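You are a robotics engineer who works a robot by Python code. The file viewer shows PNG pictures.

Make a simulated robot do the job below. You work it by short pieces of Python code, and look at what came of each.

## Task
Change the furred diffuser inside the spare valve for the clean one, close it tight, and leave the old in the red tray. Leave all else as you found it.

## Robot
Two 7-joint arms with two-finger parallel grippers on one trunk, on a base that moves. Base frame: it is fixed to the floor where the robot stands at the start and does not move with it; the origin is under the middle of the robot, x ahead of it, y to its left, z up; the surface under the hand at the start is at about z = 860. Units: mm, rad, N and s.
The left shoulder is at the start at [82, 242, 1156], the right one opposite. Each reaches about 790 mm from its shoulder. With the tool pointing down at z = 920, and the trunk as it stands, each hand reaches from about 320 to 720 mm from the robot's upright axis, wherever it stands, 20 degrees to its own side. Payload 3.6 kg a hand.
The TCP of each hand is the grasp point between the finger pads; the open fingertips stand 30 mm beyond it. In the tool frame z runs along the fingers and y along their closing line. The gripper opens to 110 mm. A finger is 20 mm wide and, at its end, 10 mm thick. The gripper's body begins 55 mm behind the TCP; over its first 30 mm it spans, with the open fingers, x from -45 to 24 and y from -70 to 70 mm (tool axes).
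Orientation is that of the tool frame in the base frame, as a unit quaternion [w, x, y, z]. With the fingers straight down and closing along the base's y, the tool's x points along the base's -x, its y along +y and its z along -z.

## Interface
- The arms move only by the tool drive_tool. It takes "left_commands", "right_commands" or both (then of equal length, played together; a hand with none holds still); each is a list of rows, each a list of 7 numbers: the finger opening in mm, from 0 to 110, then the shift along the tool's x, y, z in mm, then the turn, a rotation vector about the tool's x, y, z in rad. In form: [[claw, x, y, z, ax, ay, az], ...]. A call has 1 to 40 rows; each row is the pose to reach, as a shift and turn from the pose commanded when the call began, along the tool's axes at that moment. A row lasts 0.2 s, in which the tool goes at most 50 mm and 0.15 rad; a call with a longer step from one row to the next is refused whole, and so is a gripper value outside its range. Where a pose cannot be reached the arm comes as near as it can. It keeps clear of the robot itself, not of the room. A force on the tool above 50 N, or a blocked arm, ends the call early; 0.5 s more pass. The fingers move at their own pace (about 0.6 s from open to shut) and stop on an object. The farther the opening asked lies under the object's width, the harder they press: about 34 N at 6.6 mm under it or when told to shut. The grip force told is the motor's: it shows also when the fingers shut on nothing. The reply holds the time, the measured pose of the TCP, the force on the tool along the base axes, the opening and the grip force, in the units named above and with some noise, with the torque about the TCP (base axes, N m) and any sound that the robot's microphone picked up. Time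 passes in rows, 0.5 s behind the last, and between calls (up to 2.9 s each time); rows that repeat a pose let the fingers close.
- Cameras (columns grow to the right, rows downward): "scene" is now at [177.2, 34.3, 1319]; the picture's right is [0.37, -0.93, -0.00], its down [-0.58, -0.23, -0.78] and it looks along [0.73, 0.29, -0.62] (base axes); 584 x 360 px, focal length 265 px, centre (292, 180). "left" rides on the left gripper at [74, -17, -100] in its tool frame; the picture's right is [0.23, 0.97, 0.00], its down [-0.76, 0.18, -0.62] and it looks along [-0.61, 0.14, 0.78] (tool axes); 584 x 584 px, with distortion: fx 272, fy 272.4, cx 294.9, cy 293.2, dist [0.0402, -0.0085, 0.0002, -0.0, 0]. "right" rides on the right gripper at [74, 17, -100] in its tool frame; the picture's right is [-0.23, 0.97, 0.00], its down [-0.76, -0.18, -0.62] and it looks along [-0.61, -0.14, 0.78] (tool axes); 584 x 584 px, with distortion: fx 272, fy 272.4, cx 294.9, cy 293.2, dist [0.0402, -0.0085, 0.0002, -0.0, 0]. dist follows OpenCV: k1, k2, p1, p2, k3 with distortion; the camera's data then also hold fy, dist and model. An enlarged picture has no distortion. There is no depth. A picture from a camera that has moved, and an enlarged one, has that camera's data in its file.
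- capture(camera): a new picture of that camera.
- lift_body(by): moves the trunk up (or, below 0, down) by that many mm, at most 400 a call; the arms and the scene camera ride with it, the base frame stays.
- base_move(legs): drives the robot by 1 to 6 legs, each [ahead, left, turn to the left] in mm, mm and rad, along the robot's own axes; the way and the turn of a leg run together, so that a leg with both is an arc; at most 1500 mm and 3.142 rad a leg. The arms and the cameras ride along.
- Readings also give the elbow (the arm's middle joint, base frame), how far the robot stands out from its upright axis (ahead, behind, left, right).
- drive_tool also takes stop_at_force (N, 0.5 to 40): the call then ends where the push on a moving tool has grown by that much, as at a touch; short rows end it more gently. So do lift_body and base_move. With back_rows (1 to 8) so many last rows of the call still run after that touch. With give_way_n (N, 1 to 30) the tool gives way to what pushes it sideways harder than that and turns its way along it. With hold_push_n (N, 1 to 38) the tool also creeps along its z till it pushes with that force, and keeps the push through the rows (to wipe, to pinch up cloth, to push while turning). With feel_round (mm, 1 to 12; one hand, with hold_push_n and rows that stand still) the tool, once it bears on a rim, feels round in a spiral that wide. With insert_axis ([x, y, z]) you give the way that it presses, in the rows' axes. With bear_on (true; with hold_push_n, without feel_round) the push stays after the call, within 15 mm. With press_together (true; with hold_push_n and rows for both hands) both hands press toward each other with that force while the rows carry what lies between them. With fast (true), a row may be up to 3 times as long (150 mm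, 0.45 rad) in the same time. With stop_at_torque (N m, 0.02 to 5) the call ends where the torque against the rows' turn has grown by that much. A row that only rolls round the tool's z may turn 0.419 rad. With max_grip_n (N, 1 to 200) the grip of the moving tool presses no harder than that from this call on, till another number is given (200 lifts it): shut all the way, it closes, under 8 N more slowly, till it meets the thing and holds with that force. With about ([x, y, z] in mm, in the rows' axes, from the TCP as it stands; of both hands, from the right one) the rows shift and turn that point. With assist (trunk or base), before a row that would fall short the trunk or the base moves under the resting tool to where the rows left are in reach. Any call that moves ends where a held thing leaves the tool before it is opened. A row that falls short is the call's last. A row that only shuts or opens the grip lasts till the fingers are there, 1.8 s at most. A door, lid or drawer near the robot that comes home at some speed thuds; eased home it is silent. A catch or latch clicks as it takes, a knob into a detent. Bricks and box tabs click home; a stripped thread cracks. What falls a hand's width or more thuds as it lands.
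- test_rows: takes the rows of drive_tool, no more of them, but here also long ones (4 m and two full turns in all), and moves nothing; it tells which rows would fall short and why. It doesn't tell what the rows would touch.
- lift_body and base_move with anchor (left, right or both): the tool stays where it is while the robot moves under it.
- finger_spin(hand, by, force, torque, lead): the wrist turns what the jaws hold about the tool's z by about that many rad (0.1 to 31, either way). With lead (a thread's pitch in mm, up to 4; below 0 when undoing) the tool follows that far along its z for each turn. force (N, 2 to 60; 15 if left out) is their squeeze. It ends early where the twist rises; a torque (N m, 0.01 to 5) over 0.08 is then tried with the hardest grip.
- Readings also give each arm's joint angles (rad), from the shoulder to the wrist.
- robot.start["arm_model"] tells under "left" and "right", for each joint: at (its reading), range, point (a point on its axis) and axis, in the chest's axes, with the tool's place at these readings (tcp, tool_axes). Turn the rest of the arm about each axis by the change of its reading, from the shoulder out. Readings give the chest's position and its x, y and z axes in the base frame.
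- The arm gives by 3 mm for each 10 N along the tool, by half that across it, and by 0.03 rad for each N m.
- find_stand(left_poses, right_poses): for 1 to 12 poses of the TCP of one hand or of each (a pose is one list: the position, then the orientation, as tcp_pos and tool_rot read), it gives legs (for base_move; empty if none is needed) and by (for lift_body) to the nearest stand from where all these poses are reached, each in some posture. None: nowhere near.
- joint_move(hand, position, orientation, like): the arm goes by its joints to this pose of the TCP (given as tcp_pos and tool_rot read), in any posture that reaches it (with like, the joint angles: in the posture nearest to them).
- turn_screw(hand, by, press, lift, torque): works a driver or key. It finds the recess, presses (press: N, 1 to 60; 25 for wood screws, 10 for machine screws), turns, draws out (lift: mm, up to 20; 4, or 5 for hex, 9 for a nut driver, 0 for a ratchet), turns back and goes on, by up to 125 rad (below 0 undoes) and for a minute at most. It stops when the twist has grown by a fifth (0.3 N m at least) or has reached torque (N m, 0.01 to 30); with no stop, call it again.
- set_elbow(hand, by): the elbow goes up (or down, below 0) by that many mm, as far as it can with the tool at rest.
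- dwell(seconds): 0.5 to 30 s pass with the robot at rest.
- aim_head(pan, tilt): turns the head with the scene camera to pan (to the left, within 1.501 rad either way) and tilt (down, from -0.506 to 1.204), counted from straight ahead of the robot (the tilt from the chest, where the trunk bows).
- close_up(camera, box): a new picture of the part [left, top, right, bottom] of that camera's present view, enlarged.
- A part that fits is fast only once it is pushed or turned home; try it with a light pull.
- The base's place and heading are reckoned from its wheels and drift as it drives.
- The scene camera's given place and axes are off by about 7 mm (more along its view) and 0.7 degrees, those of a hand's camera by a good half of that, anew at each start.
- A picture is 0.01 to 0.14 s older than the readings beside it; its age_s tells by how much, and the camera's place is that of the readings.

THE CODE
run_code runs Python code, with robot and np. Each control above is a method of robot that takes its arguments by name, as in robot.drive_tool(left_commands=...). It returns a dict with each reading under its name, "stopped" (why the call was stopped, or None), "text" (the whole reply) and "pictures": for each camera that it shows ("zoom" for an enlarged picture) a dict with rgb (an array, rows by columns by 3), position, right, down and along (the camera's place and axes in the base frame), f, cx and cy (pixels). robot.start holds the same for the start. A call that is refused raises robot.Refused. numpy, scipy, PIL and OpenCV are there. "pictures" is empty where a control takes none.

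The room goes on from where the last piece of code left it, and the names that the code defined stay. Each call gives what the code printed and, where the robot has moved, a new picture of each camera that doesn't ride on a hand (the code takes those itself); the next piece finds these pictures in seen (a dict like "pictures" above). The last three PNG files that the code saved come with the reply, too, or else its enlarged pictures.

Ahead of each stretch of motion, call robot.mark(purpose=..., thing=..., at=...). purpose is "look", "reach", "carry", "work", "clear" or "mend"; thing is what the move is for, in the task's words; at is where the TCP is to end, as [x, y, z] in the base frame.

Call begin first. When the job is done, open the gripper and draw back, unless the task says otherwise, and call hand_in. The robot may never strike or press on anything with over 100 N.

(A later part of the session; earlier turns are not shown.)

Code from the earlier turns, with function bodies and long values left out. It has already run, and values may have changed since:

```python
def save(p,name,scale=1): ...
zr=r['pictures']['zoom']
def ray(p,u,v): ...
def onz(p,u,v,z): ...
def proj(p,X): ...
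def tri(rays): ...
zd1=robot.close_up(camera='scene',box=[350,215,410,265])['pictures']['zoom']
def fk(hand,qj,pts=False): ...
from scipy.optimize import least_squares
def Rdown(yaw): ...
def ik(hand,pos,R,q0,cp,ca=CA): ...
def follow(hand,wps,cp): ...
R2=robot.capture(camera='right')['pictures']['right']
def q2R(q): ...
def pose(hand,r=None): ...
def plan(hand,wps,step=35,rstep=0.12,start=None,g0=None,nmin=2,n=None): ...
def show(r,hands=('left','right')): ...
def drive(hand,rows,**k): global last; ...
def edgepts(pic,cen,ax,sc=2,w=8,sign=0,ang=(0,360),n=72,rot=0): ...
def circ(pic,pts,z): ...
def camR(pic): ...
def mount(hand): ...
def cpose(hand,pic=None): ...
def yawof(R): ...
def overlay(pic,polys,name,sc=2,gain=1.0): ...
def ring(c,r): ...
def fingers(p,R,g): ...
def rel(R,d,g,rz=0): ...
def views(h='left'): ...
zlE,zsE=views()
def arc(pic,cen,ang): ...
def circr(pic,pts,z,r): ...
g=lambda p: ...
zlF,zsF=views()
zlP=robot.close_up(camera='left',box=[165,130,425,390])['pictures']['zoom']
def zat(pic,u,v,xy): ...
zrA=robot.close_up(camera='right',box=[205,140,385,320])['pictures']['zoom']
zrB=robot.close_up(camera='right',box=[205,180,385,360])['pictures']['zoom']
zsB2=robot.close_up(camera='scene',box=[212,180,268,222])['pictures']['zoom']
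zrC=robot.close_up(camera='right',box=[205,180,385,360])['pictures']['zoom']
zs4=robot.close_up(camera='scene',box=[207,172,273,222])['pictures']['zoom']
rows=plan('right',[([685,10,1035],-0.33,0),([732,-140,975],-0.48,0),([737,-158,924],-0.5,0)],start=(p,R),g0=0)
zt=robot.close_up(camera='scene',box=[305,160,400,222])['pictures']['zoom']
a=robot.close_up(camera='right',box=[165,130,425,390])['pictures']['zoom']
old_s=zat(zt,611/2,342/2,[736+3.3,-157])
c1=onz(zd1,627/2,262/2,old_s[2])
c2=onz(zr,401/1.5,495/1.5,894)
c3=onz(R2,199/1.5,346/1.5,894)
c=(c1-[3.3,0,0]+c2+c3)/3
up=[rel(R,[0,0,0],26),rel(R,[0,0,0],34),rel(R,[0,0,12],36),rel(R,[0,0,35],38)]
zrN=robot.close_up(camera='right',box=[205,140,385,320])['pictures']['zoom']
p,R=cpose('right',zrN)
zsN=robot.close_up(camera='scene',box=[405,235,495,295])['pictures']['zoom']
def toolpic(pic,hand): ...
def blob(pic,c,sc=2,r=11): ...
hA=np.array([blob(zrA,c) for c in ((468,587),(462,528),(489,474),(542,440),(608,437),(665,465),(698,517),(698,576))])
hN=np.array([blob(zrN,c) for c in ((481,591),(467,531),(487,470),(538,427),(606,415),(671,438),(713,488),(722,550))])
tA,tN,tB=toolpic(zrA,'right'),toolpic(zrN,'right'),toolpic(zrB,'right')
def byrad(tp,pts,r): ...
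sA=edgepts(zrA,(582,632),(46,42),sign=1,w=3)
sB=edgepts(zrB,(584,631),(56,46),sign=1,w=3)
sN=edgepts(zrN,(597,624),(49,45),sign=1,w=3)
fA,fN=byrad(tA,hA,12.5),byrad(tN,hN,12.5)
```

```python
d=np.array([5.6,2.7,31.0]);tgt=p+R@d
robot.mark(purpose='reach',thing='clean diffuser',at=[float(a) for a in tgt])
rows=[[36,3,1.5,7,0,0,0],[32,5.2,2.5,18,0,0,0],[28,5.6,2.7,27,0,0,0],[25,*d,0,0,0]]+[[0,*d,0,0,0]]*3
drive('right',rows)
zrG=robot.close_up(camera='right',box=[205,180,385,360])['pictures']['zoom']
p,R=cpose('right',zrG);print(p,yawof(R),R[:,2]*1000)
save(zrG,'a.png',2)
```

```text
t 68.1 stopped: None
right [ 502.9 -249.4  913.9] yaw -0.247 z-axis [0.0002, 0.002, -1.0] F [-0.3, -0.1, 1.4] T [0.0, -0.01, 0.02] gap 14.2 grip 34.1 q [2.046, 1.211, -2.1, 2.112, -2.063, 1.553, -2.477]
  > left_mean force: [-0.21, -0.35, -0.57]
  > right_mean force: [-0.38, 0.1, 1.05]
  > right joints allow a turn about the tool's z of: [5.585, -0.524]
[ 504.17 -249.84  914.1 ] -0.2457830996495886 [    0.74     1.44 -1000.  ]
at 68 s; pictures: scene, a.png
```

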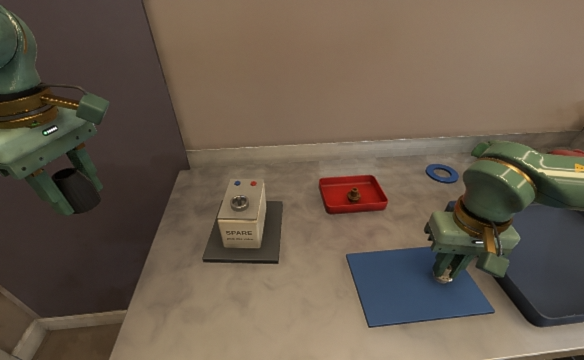

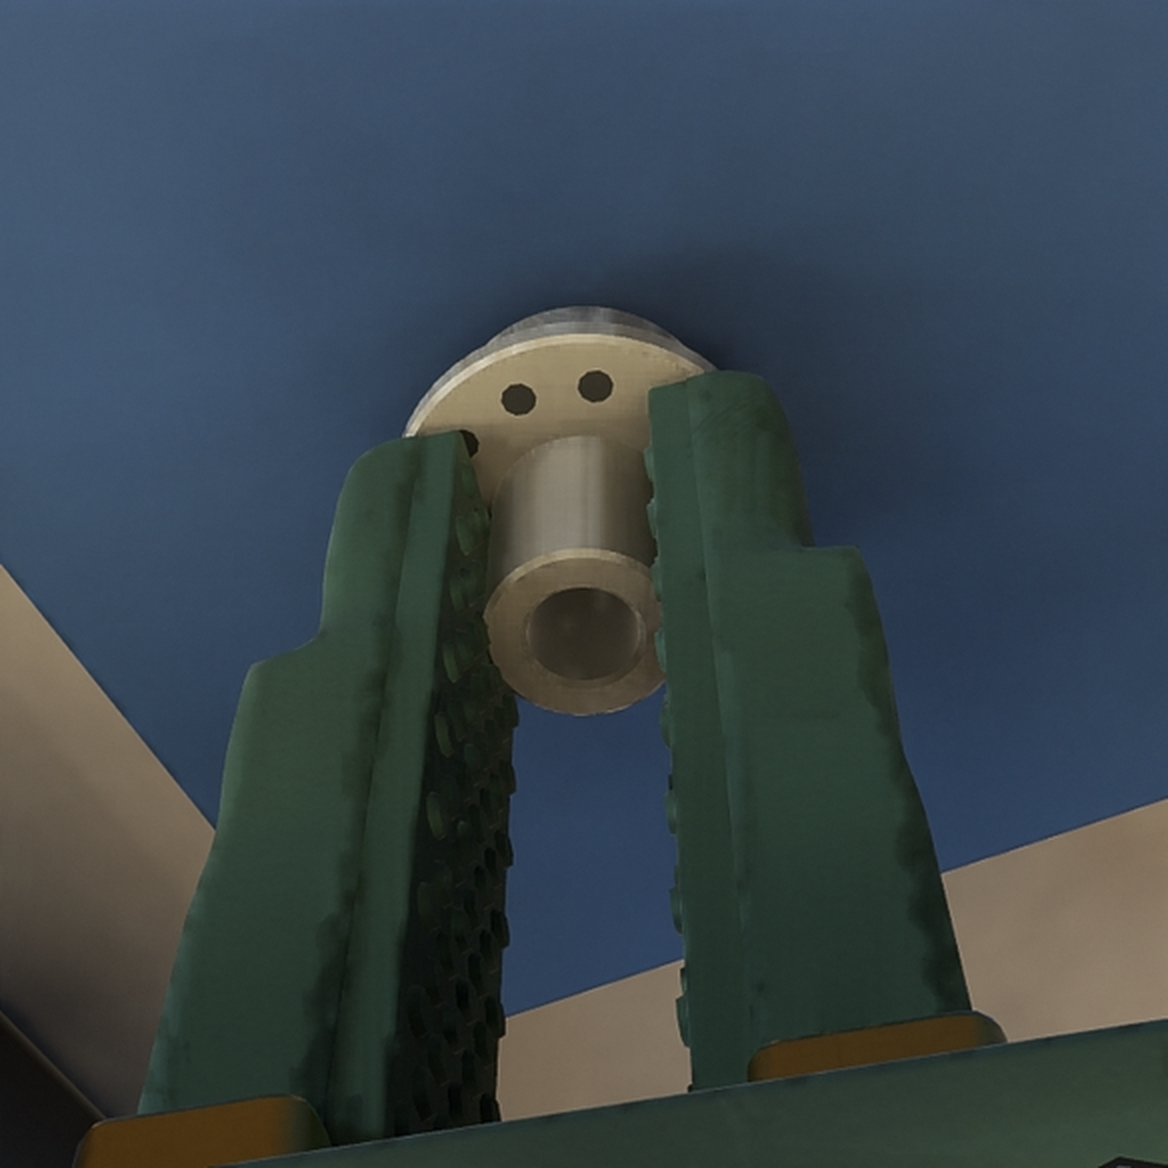

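```python
robot.mark(purpose='carry',thing='clean diffuser',at=[653.5,108.5,1036])
rows=plan('right',[(p+[1,2,35],-0.25,0),([570,-90,1040],-0.25,0),([640,80,1052],-0.25,0),([653.5,108.5,1036],-0.25,0)],start=(p,R),g0=0)
print(len(rows),robot.test_rows(right_commands=rows)['text'])
drive('right',rows)
zrH=robot.close_up(camera='right',box=[205,180,385,360])['pictures']['zoom']
p,R=cpose('right',zrH);print(p,yawof(R),R[:,2]*1000)
save(zrH,'a.png',2)
zs5=robot.close_up(camera='scene',box=[207,172,273,222])['pictures']['zoom'];save(zs5,'c.png',2.5)
```

```text
17 every row is in reach
t 72.0 stopped: None
right [ 654.5  109.4 1033.8] yaw -0.244 z-axis [0.0002, 0.002, -1.0] F [-1.0, -0.2, 0.1] T [0.0, -0.01, 0.0] gap 14.2 grip 34.0 q [2.025, -0.051, -1.84, 0.993, -1.747, 1.806, -2.471]
  > right joints allow a turn about the tool's z of: [5.585, -0.524]
[ 653.31  109.4  1033.05] -0.2476245514735487 [    0.8      0.12 -1000.  ]
at 72 s; pictures: scene, a.png, c.png
```

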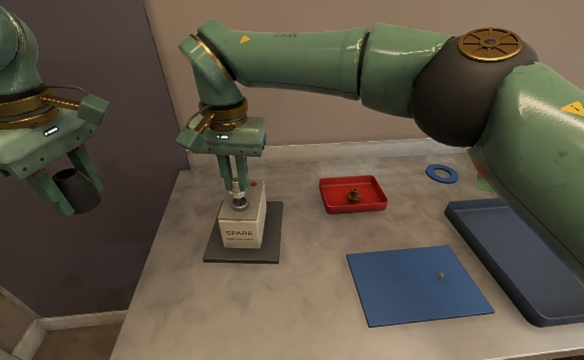

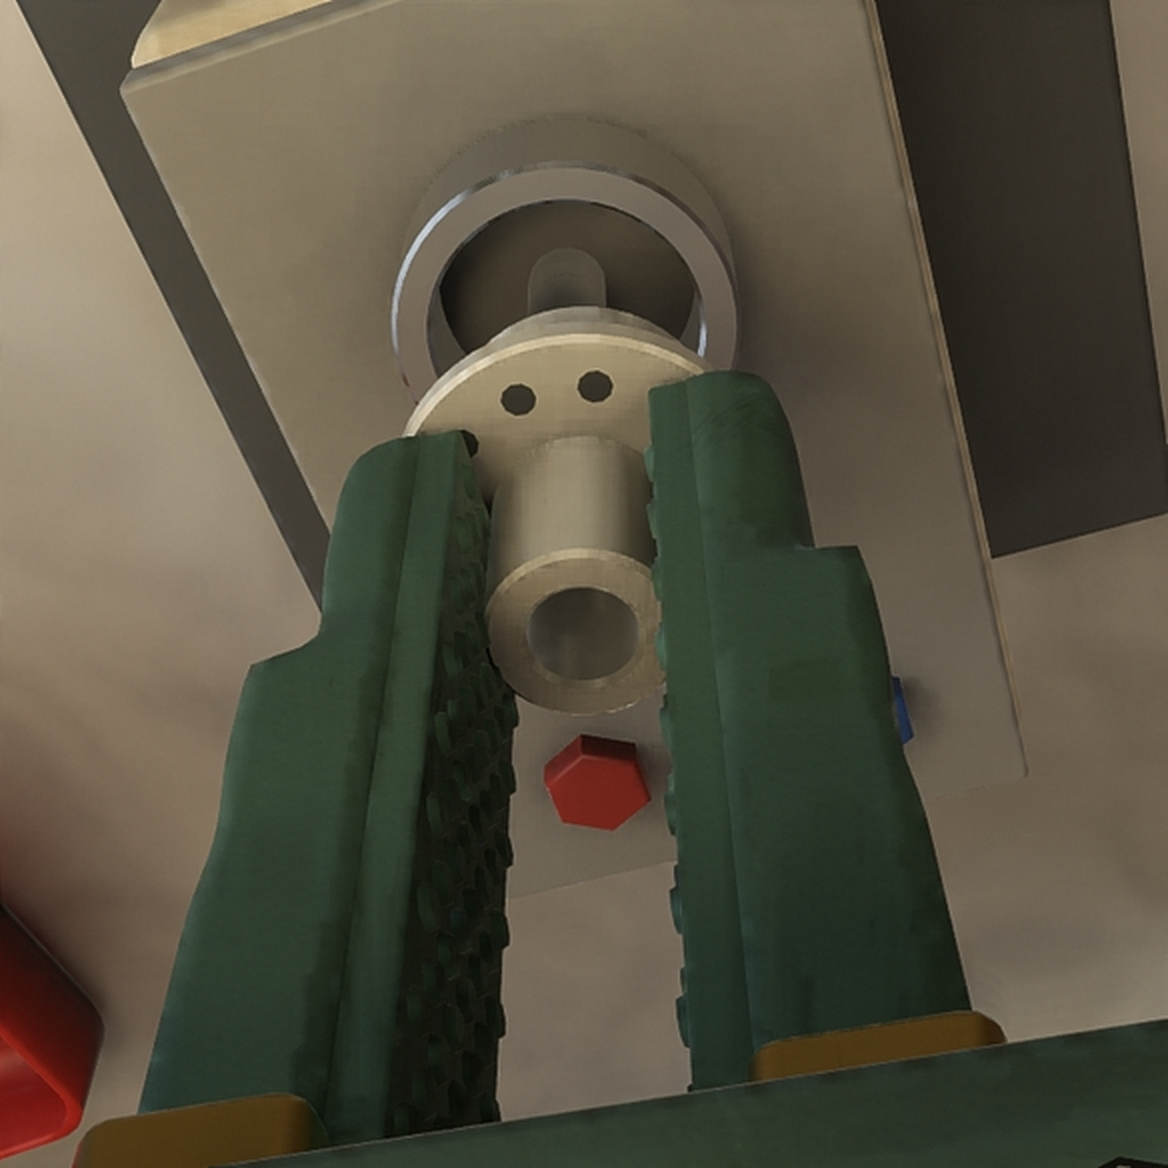

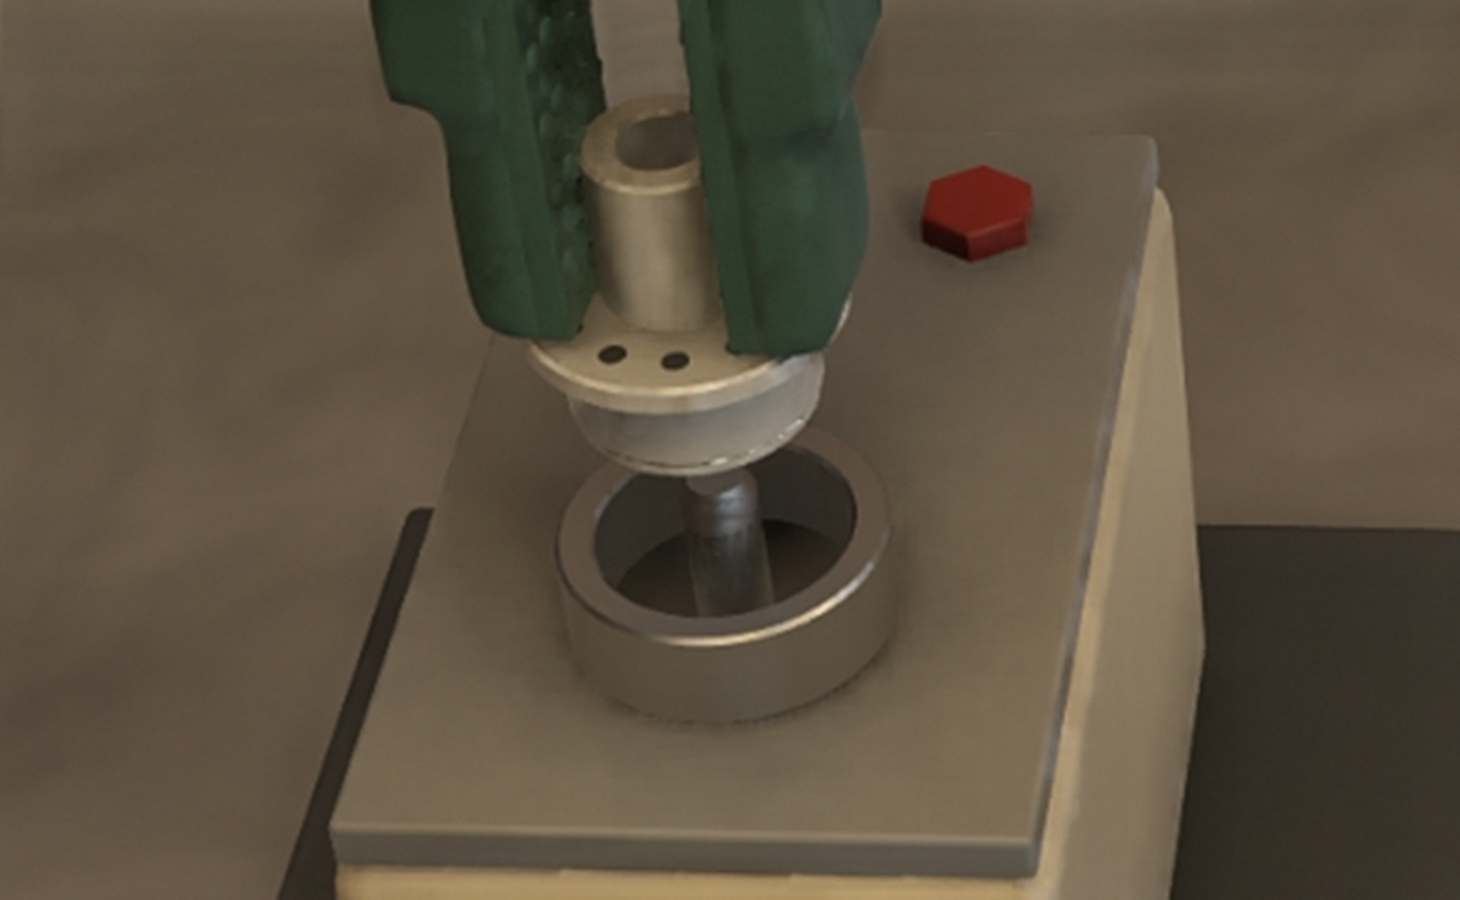

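```python
a=robot.close_up(camera='scene',box=[412,255,472,295])['pictures']['zoom'];save(a,'b.png',1.5)
tC,tH=toolpic(zrC,'right'),toolpic(zrH,'right')
eC=edgepts(zrC,(576,302),(130,128),sign=1,w=3,ang=(205,335));eH=edgepts(zrH,(565,333),(137,133),sign=1,w=3,ang=(205,335))
# PnP on plate features, model from view B
featB=np.array([(74,220),(1081,938),(609,955)])/2
featC=np.array([(152,69),(1022,738),(605,752)])/2
featH=np.array([(120,90),(1028,774),(597,789)])/2
def plate(tp,f,L=None):
    X=np.array([onz(tp,u,v,50) for u,v in f[:2]]);l=np.linalg.norm(X[0]-X[1]);o=tp['position'];return o+(X-o)*(L/l) if L else l
L=plate(tB,featB)*(147/150)
for nm,tp,f in (('B',tB,featB),('C',tC,featC),('H',tH,featH)): print(nm,plate(tp,f,L).ravel(),plate(tp,f,L).mean(0))
for nm,tp,e,f in (('C',tC,eC,featC),('H',tH,eH,featH)): print(nm,circ(tp,e,plate(tp,f,L)[0,2]-12))
sG=edgepts(zrH,(583,633),(56,46),sign=1,w=2);print('held top',circ(tH,sG,13.4),circ(tB,sB,13.4))
print('scene: collar',onz(zs5,725/2.5,531/2.5,973),onz(zs4,719/2.5,526/2.5,973))
print('scene: stem top now',onz(zs5,661/2.5,143/2.5,994.6+26.7),'old lifted',onz(zs4,646/2.5,68/2.5,994.6+36.5),'old gripped',onz(zsB2,681/2.5,259/2.5,994.6))
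```

```text
B [ 25.02 -39.2   47.   -82.81  40.35  47.  ] [-28.9    0.58  47.  ]
C [ 26.08 -38.93  83.07 -81.81  40.53  83.07] [-27.87   0.8   83.07]
H [ 27.18 -40.04  74.33 -80.5   39.71  74.33] [-26.66  -0.16  74.33]
C [-2.99 -1.31 13.68  0.01]
H [-2.03 -2.23 13.77  0.01]
held top [-4.17 -1.04  4.41  0.04] [-3.95 -0.91  4.42  0.02]
scene: collar [655.24 108.99 973.  ] [655.36 109.5  973.  ]
scene: stem top now [ 660.83  109.52 1021.3 ] old lifted [ 659.5   109.57 1031.1 ] old gripped [657.12 109.83 994.6 ]
at 72 s; pictures: b.png
```

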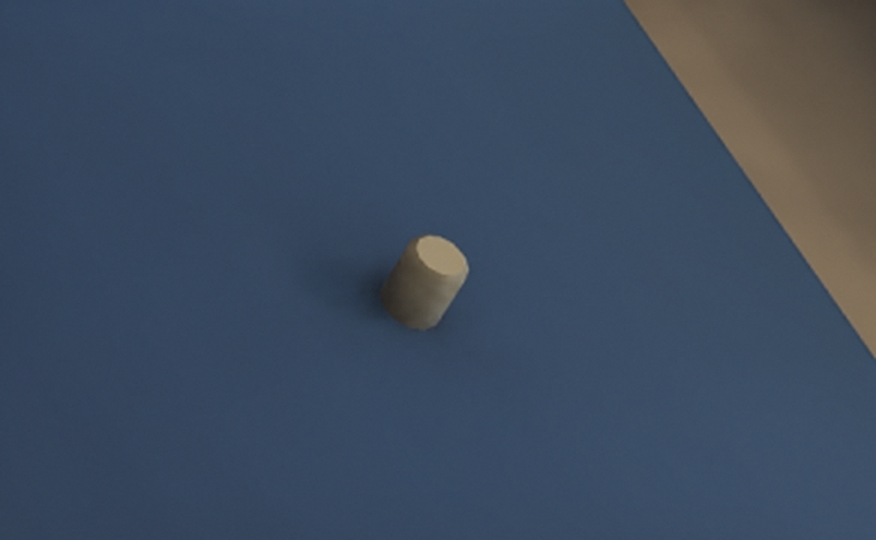

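```python
robot.mark(purpose='carry',thing='clean diffuser',at=[652,109,1006])
rows=[[0,2.0,-1.1,z,0,0,0] for z in (1.5,4,7,11,15,19,22,25,27,29,31,33)]
drive('right',rows,stop_at_force=8)
zrI=robot.close_up(camera='right',box=[205,180,385,360])['pictures']['zoom']
p,R=cpose('right',zrI);print(p,yawof(R),R[:,2]*1000)
save(zrI,'a.png',2)
zs6=robot.close_up(camera='scene',box=[212,180,268,222])['pictures']['zoom'];save(zs6,'c.png',2.5)
```

```text
t 74.7 stopped: None
right [ 652.   107.2 1006.1] yaw -0.249 z-axis [0.0025, 0.0037, -1.0] F [0.1, 1.9, 6.7] T [0.05, 0.02, -0.02] gap 14.2 grip 34.3 q [1.976, -0.033, -1.843, 1.038, -1.765, 1.744, -2.412]
  > right joints allow a turn about the tool's z of: [5.585, -0.524]
[ 651.08  109.08 1006.51] -0.24800245129627832 [   4.68    3.13 -999.98]
at 75 s; pictures: scene, a.png, c.png
```

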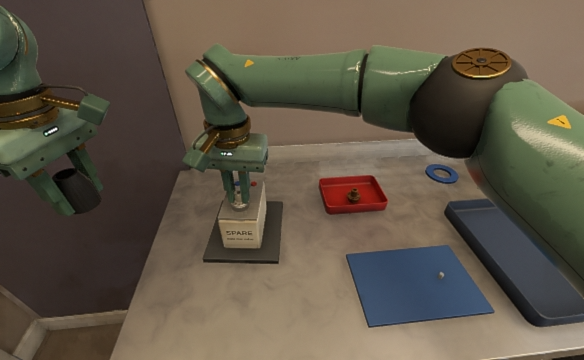

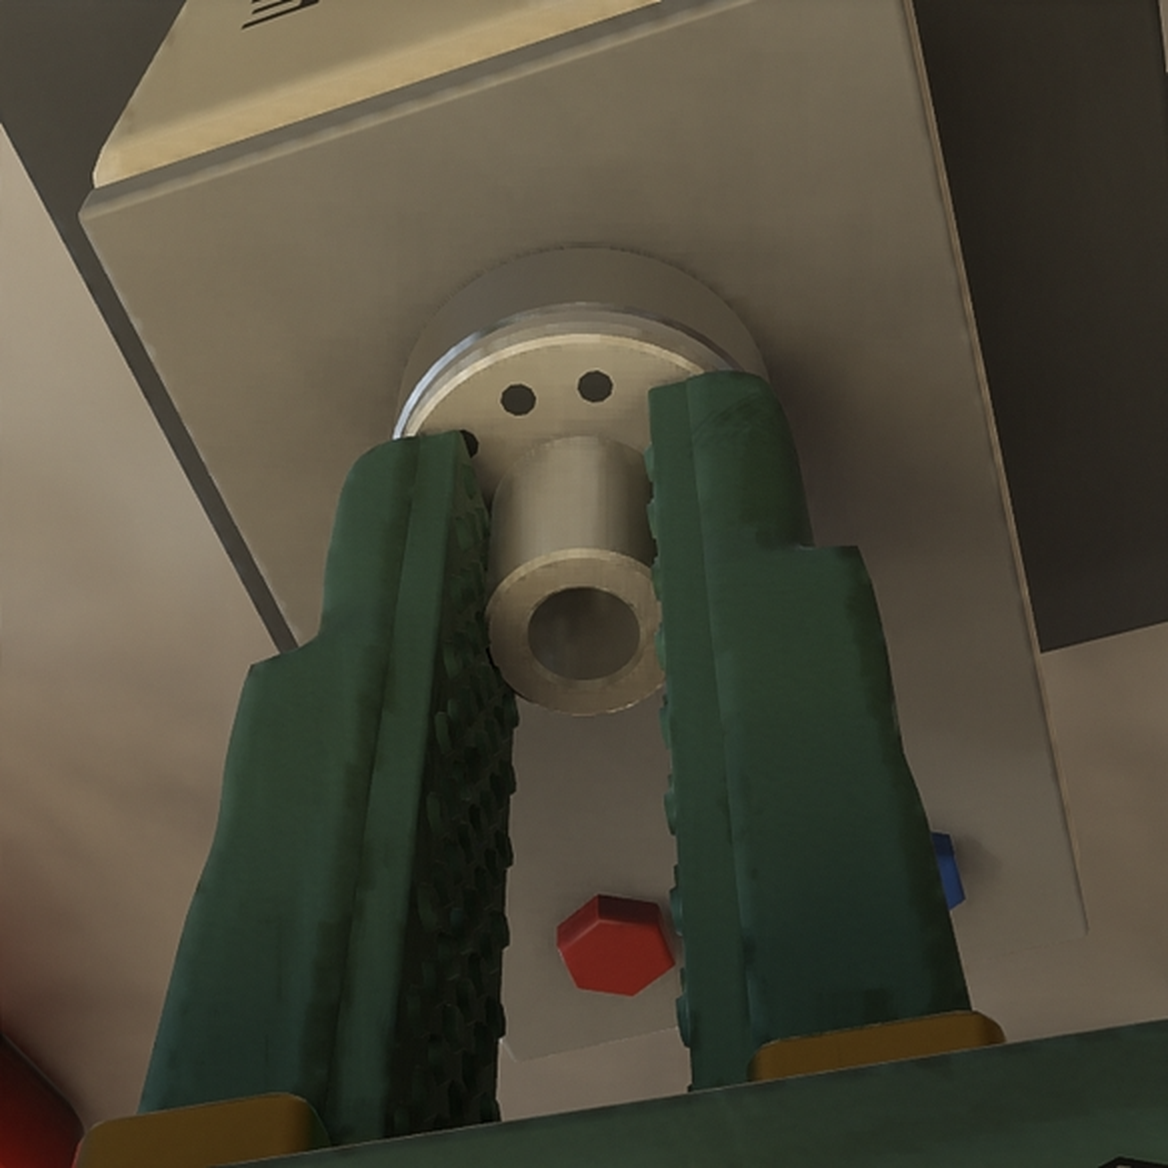

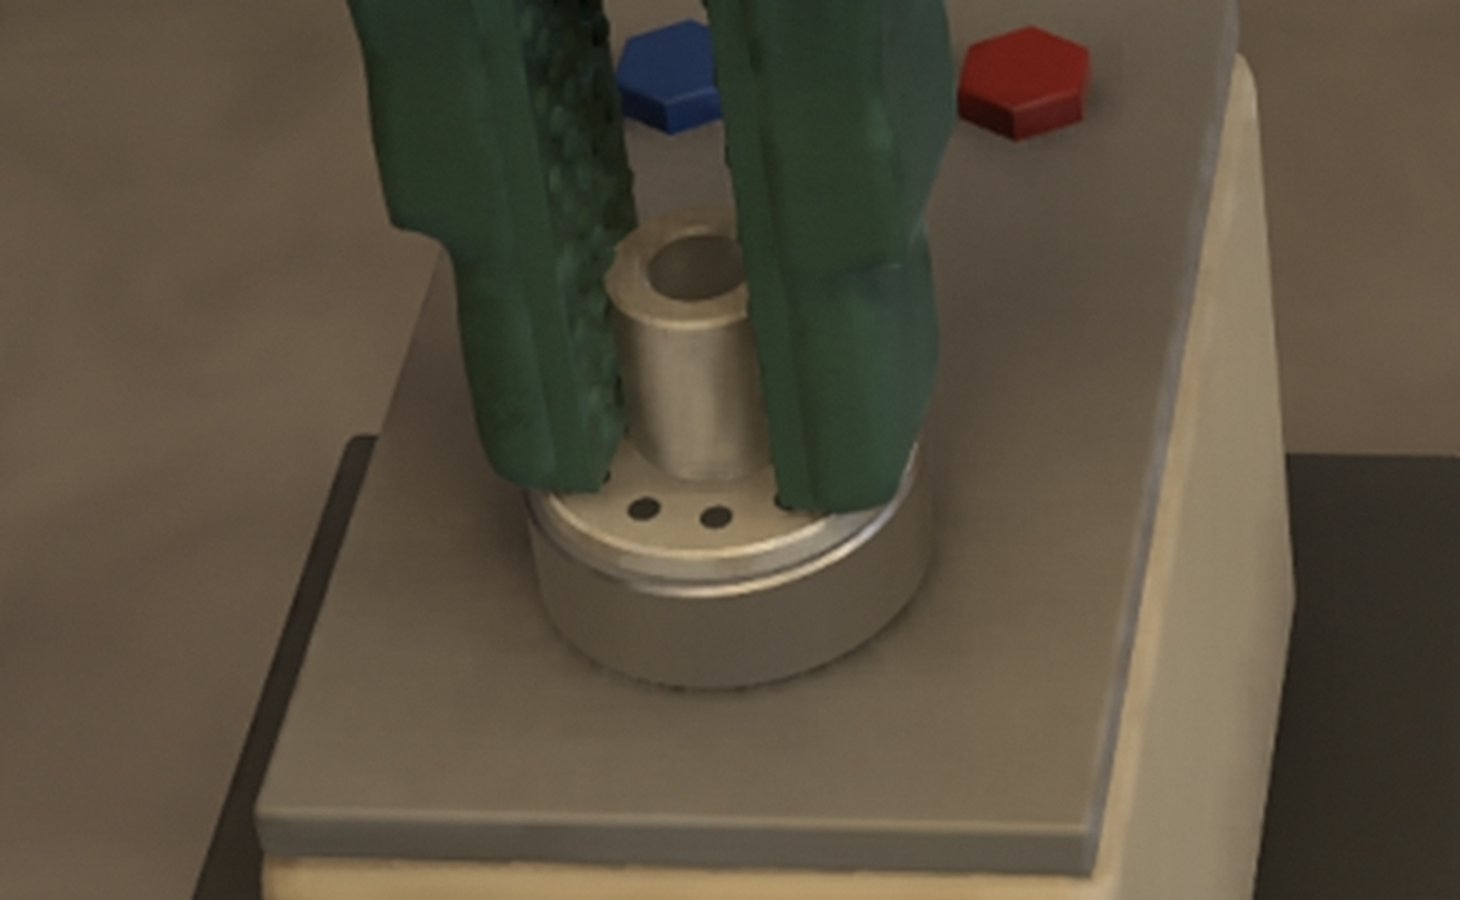

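```python
robot.mark(purpose='clear',thing='clean diffuser',at=[651,109,1040])
drive('right',[rel(R,[0,0,2.5],24),rel(R,[0,0,5],32),rel(R,[0,0,18],38),rel(R,[0,0,40],44)])
zs7=robot.close_up(camera='scene',box=[212,180,268,222])['pictures']['zoom'];save(zs7,'b.png',2.5)
pr,Rr=cpose('right');pl,Rl=cpose('left')
rr=plan('right',[([610,20,1075],-0.25,55),([520,-150,1090],-0.25,70)],start=(pr,Rr),g0=44,n=10)
rl=plan('left',[([645,150,1068],1.2,30),([652.8,108.3,1045],1.2,30)],start=(pl,Rl),g0=30,n=len(rr)+3)
rr+= [rr[-1]]*(len(rl)-len(rr))
print([round(float((pl+Rl@a[1:4])[1]-(pr+Rr@b[1:4])[1])) for a,b in zip(rl,rr)])
print(robot.test_rows(left_commands=rl,right_commands=rr)['text'])
```

```text
t 75.9 stopped: None
right [ 653.7  107.4 1042.1] yaw -0.251 z-axis [0.0, 0.0, -1.0] F [0.2, -0.5, -0.1] T [-0.02, 0.03, 0.0] gap 43.5 grip 0.1 q [2.042, -0.052, -1.841, 0.99, -1.738, 1.819, -2.478]
  > right joints allow a turn about the tool's z of: [5.585, -0.524]
[227, 234, 243, 254, 265, 275, 285, 292, 296, 295, 280, 268, 258]
every row is in reach
at 76 s; pictures: scene, b.png
```

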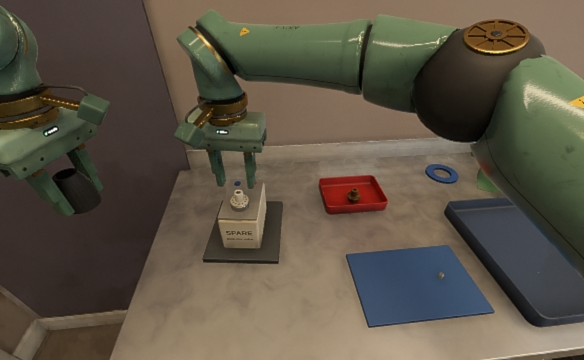

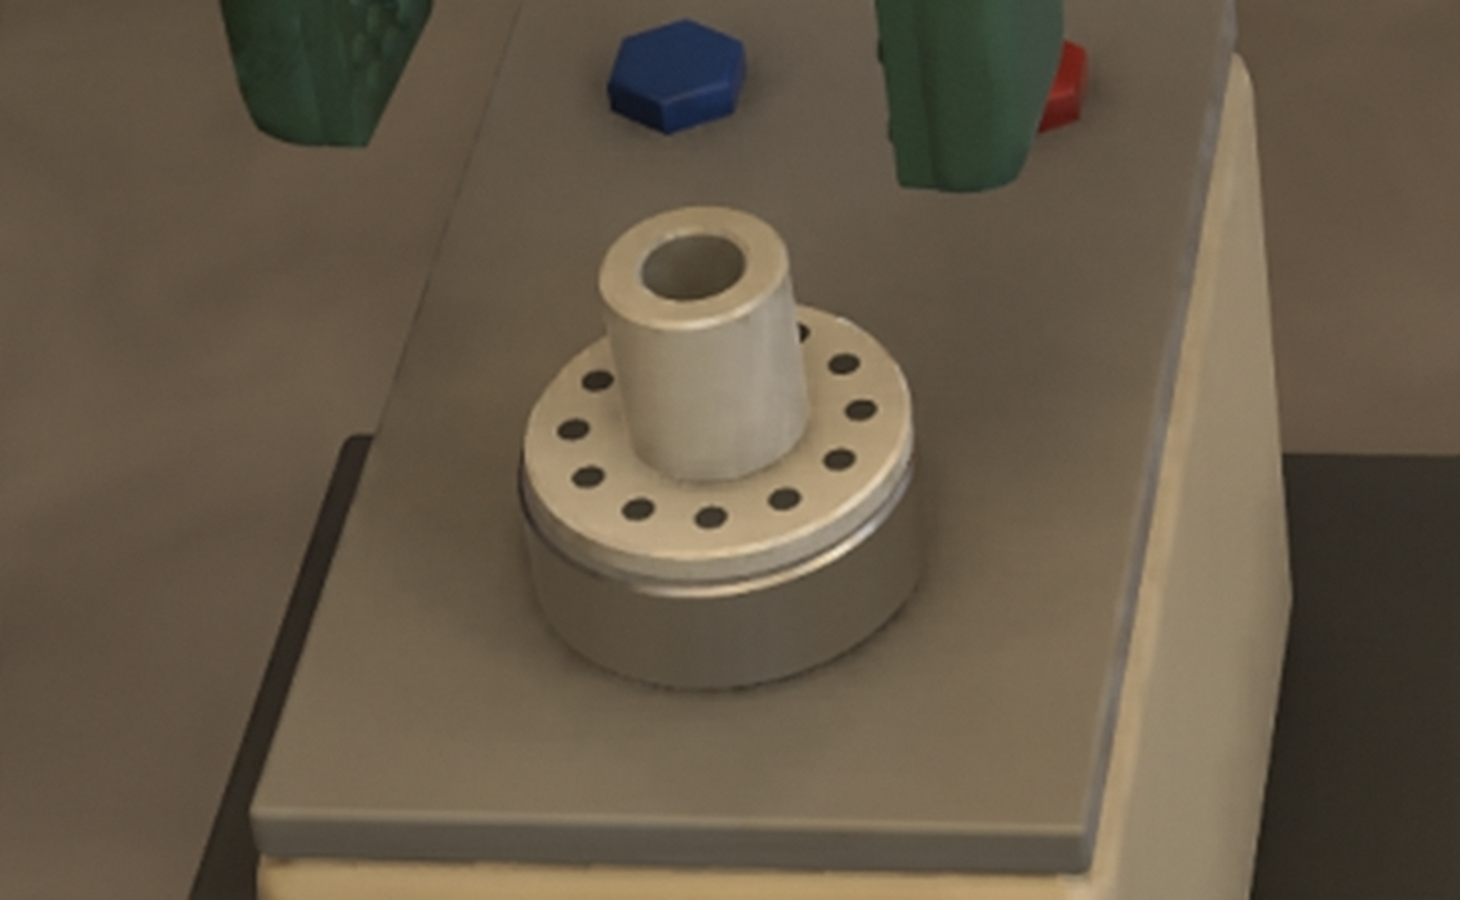

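```python
robot.mark(purpose='carry',thing='nozzle of the spare valve',at=[652.8,108.3,1045])
last=robot.drive_tool(left_commands=rl,right_commands=rr);show(last)
zlH=robot.close_up(camera='left',box=[165,130,425,390])['pictures']['zoom']; save(zlH,'a.png',2)
p,R=cpose('left',zlH);print(p,yawof(R),R[:,2]*1000)
zs8=robot.close_up(camera='scene',box=[195,152,285,224])['pictures']['zoom'];save(zs8,'c.png',2.5)
save(zlE,'b.png',2)
```

```text
t 79.0 stopped: None
left [ 652.   108.1 1044. ] yaw 1.203 z-axis [0.0049, 0.0034, -1.0] F [-0.1, -0.3, -0.4] T [0.03, 0.01, -0.01] gap 42.6 grip 33.0 q [2.11, 0.12, -1.918, 1.196, 2.548, -1.733, 2.719]
right [ 516.8 -149.4 1092.1] yaw -0.253 z-axis [0.0022, 0.0017, -1.0] F [0.4, 1.1, -0.7] T [-0.01, -0.05, 0.01] gap 68.6 grip 0.1 q [2.351, 0.904, -1.887, 2.033, -1.78, 1.902, -2.433]
  > left joints allow a turn about the tool's z of: [6.283, -0.524]
  > right joints allow a turn about the tool's z of: [5.934, -0.524]
[ 651.04  107.79 1044.69] 1.2018251800113706 [   5.9     1.69 -999.98]
at 79 s; pictures: scene, a.png, c.png, b.png
```

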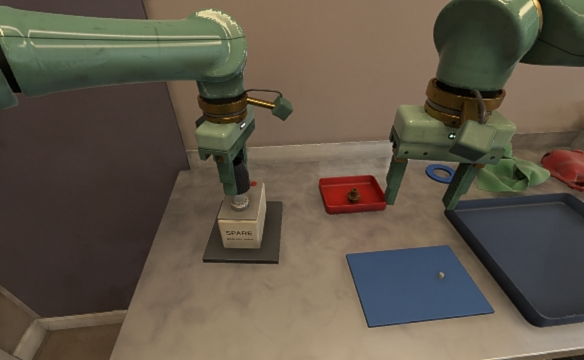

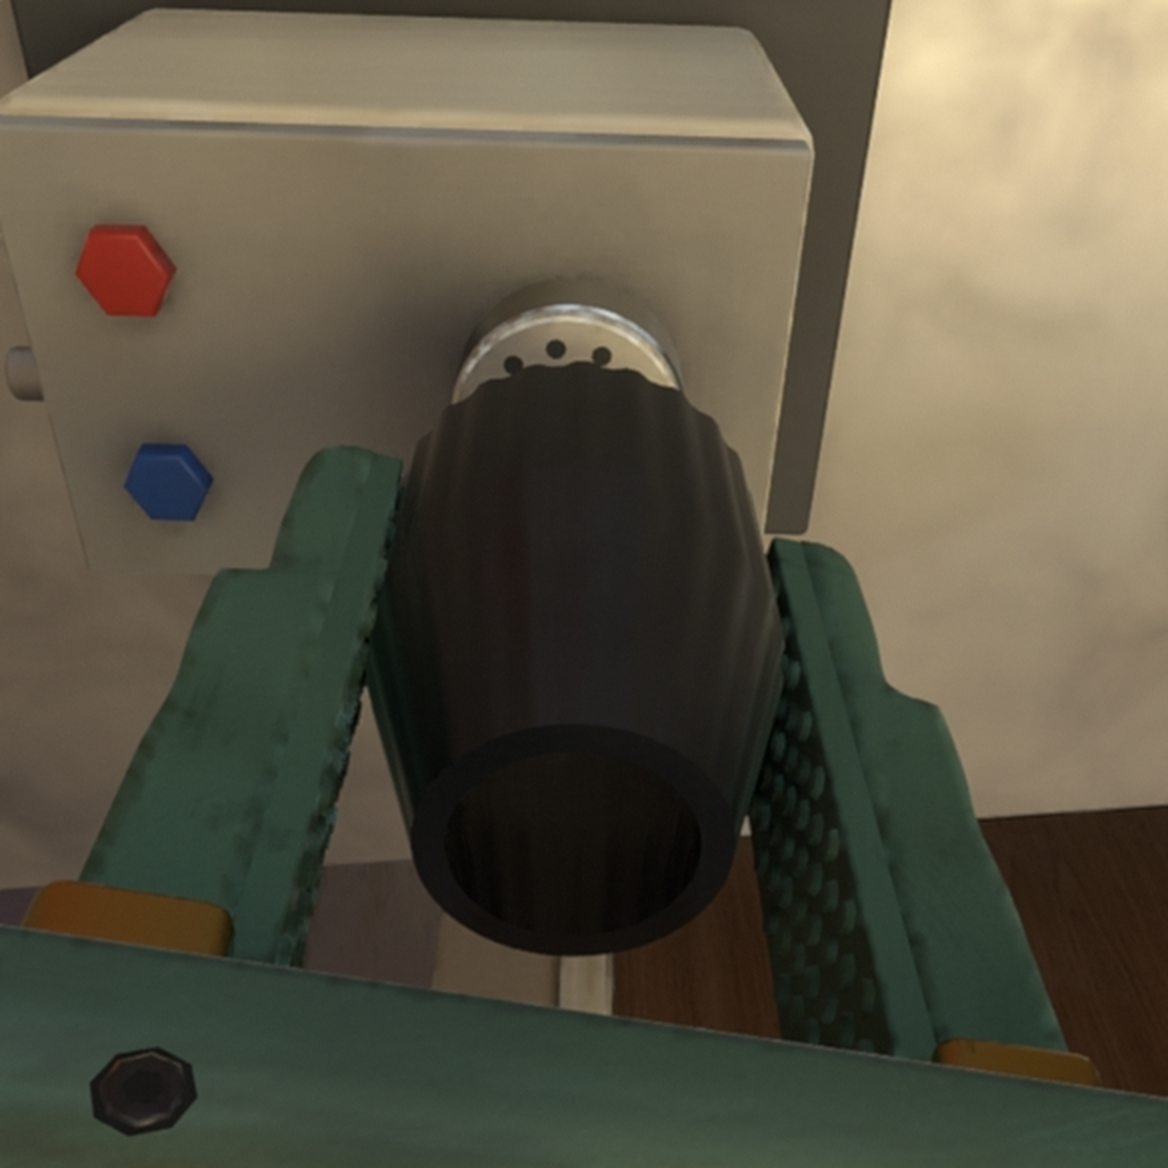

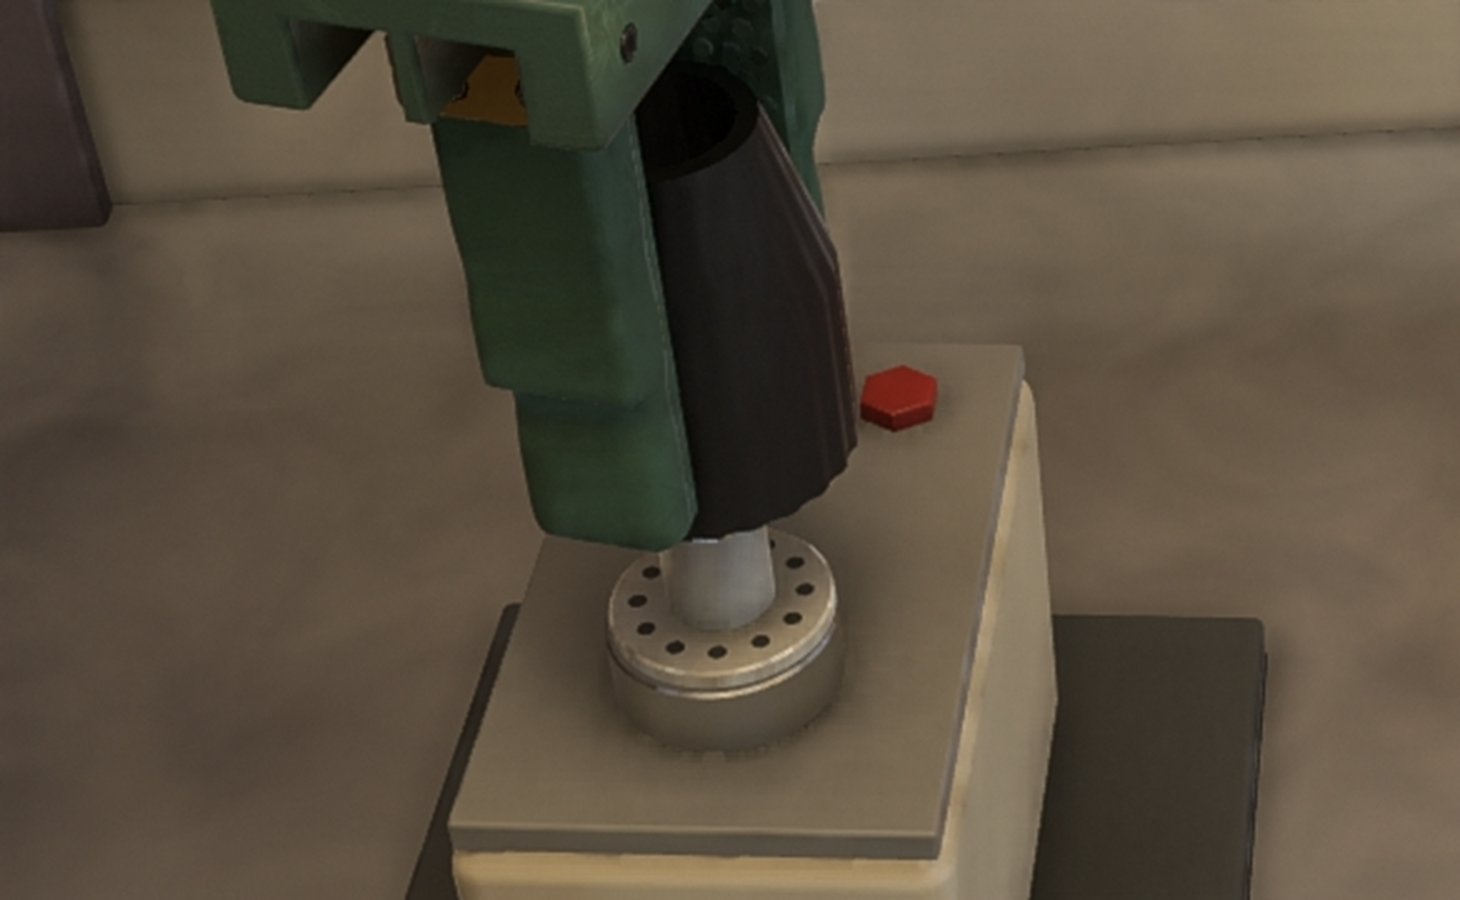

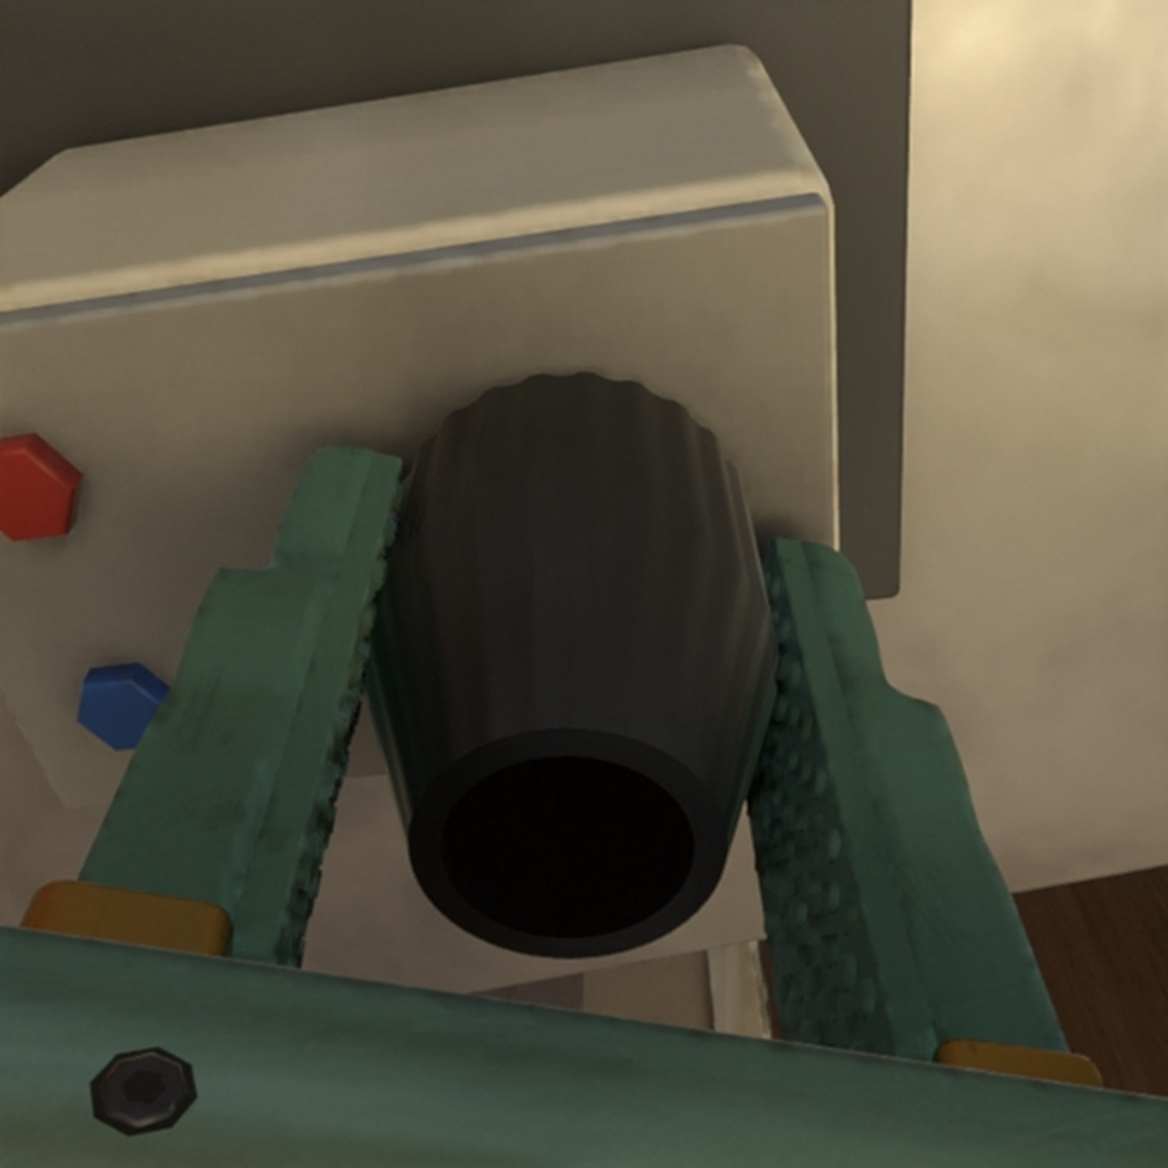

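```python
tE,tF,tH2,tP=[toolpic(x,'left') for x in (zlE,zlF,zlH,zlP)]
iE=edgepts(zlE,(568,847),(126,90),sign=1,w=3);iF=edgepts(zlF,(573,843),(128,91),sign=1,w=3)
topE,topF=byrad(tE,iE,11.4),byrad(tF,iF,11.4);print('top',topE,topF)
bE=edgepts(zlE,(572,527),(174,153),sign=1,w=6,ang=(205,335));bP=edgepts(zlP,(577,518),(176,155),sign=1,w=6,ang=(205,335))
def circr2(pic,pts,z,r):
    X=np.array([onz(pic,u,v,z)[:2] for u,v in pts])
    s=least_squares(lambda x:np.linalg.norm(X-x[:2],axis=1)-r,[0,0]);return s.x
print('bottom',circ(tE,bE,topE[2]+56.5),circ(tP,bP,topF[2]+56.5),circr2(tE,bE,topE[2]+56.5,21.6),circr2(tP,bP,topF[2]+56.5,21.6))
# plate features: front-right corner, red hex, blue hex
zE=topE[2]+57.4
def feats(tp,f,z): return np.array([onz(tp,f[0][0]/2,f[0][1]/2,z)[:2],onz(tp,f[1][0]/2,f[1][1]/2,z-3)[:2],onz(tp,f[2][0]/2,f[2][1]/2,z-3)[:2]])
XE=feats(tE,[(826,207),(17,494),(122,710)],zE)
def locate(tp,f):
    def res(x):
        Rz=np.array([[np.cos(x[3]),-np.sin(x[3])],[np.sin(x[3]),np.cos(x[3])]])
        return (feats(tp,f,x[2])-((XE-topE[:2])@Rz.T+x[:2])).ravel()
    s=least_squares(res,[0,0,60,0]);return s.x,np.abs(s.fun).max()
print('zE',zE,'collar H',locate(tH2,[(812,153),(123,275),(167,484)]),'collar F',locate(tF,[(897,279),(50,256),(59,509)]))
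hs=np.array([blob(zlH,c,r=7) for c in ((513,364),(556,349),(601,355))])
for z in (67,68,69,70): print(z,circr2(tH2,hs,z,12.5))
print('scene',onz(zs8,678/2.5,120/2.5,1018+47.7),onz(zs8,722/2.5,603/2.5,975.5))
```

```text
top [ -2.4   -0.97 -19.5 ] [ -1.32  -0.62 -20.15]
bottom [-2.04 -1.11 21.54  0.2 ] [-0.74 -1.19 21.77  0.2 ] [-2.1  -1.11] [-0.56 -1.26]
zE 37.898447301276825 collar H (array([-2.96, -1.31, 84.45,  0.17]), np.float64(0.03723261151329993)) collar F (array([-1.63, -1.86, 49.45,  0.37]), np.float64(0.2676635364689446))
67 [-2.27 -2.12]
68 [-2.65 -2.06]
69 [-3.03 -2.  ]
70 [-3.41 -1.93]
scene [ 653.91  104.03 1065.7 ] [656.09 109.14 975.5 ]
at 79 s; pictures: none, as the robot has not moved
```

```python
robot.mark(purpose='carry',thing='nozzle of the spare valve',at=[652.4,110,1004])
rows=[[30,-2.5,-0.6,z,-0.01,0,0] for z in (4,9,14,19,24,28,32,35,38,40,42,44,46,48)]
drive('left',rows,stop_at_force=6)
zlJ=robot.close_up(camera='left',box=[165,130,425,390])['pictures']['zoom']; save(zlJ,'a.png',2)
p,R=cpose('left',zlJ);print(p,yawof(R),R[:,2]*1000)
zsJ=robot.close_up(camera='scene',box=[200,165,280,230])['pictures']['zoom'];save(zsJ,'c.png',2)
```

```text
t 81.5 stopped: stopped in row 10 (left hand): the force on the tool changed by as much as was asked; the commanded pose now lies on the row's line, as far along as the tool got
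left [ 654.3  110.6 1010.9] yaw 1.201 z-axis [-0.0039, 0.0022, -1.0] F [0.8, 0.6, -0.2] T [0.0, 0.0, -0.04] gap 42.6 grip 32.8 q [2.049, 0.126, -1.932, 1.206, 2.484, -1.677, 2.7]
  > left joints allow a turn about the tool's z of: [6.283, -0.524]
  > stopped in row 10 (left hand): the force on the tool changed by as much as was asked; the commanded pose now lies on the row's line, as far along as the tool got
[ 653.16  109.23 1012.15] 1.2028207275565312 [  -4.06    3.93 -999.98]
at 81 s; pictures: scene, a.png, c.png
```

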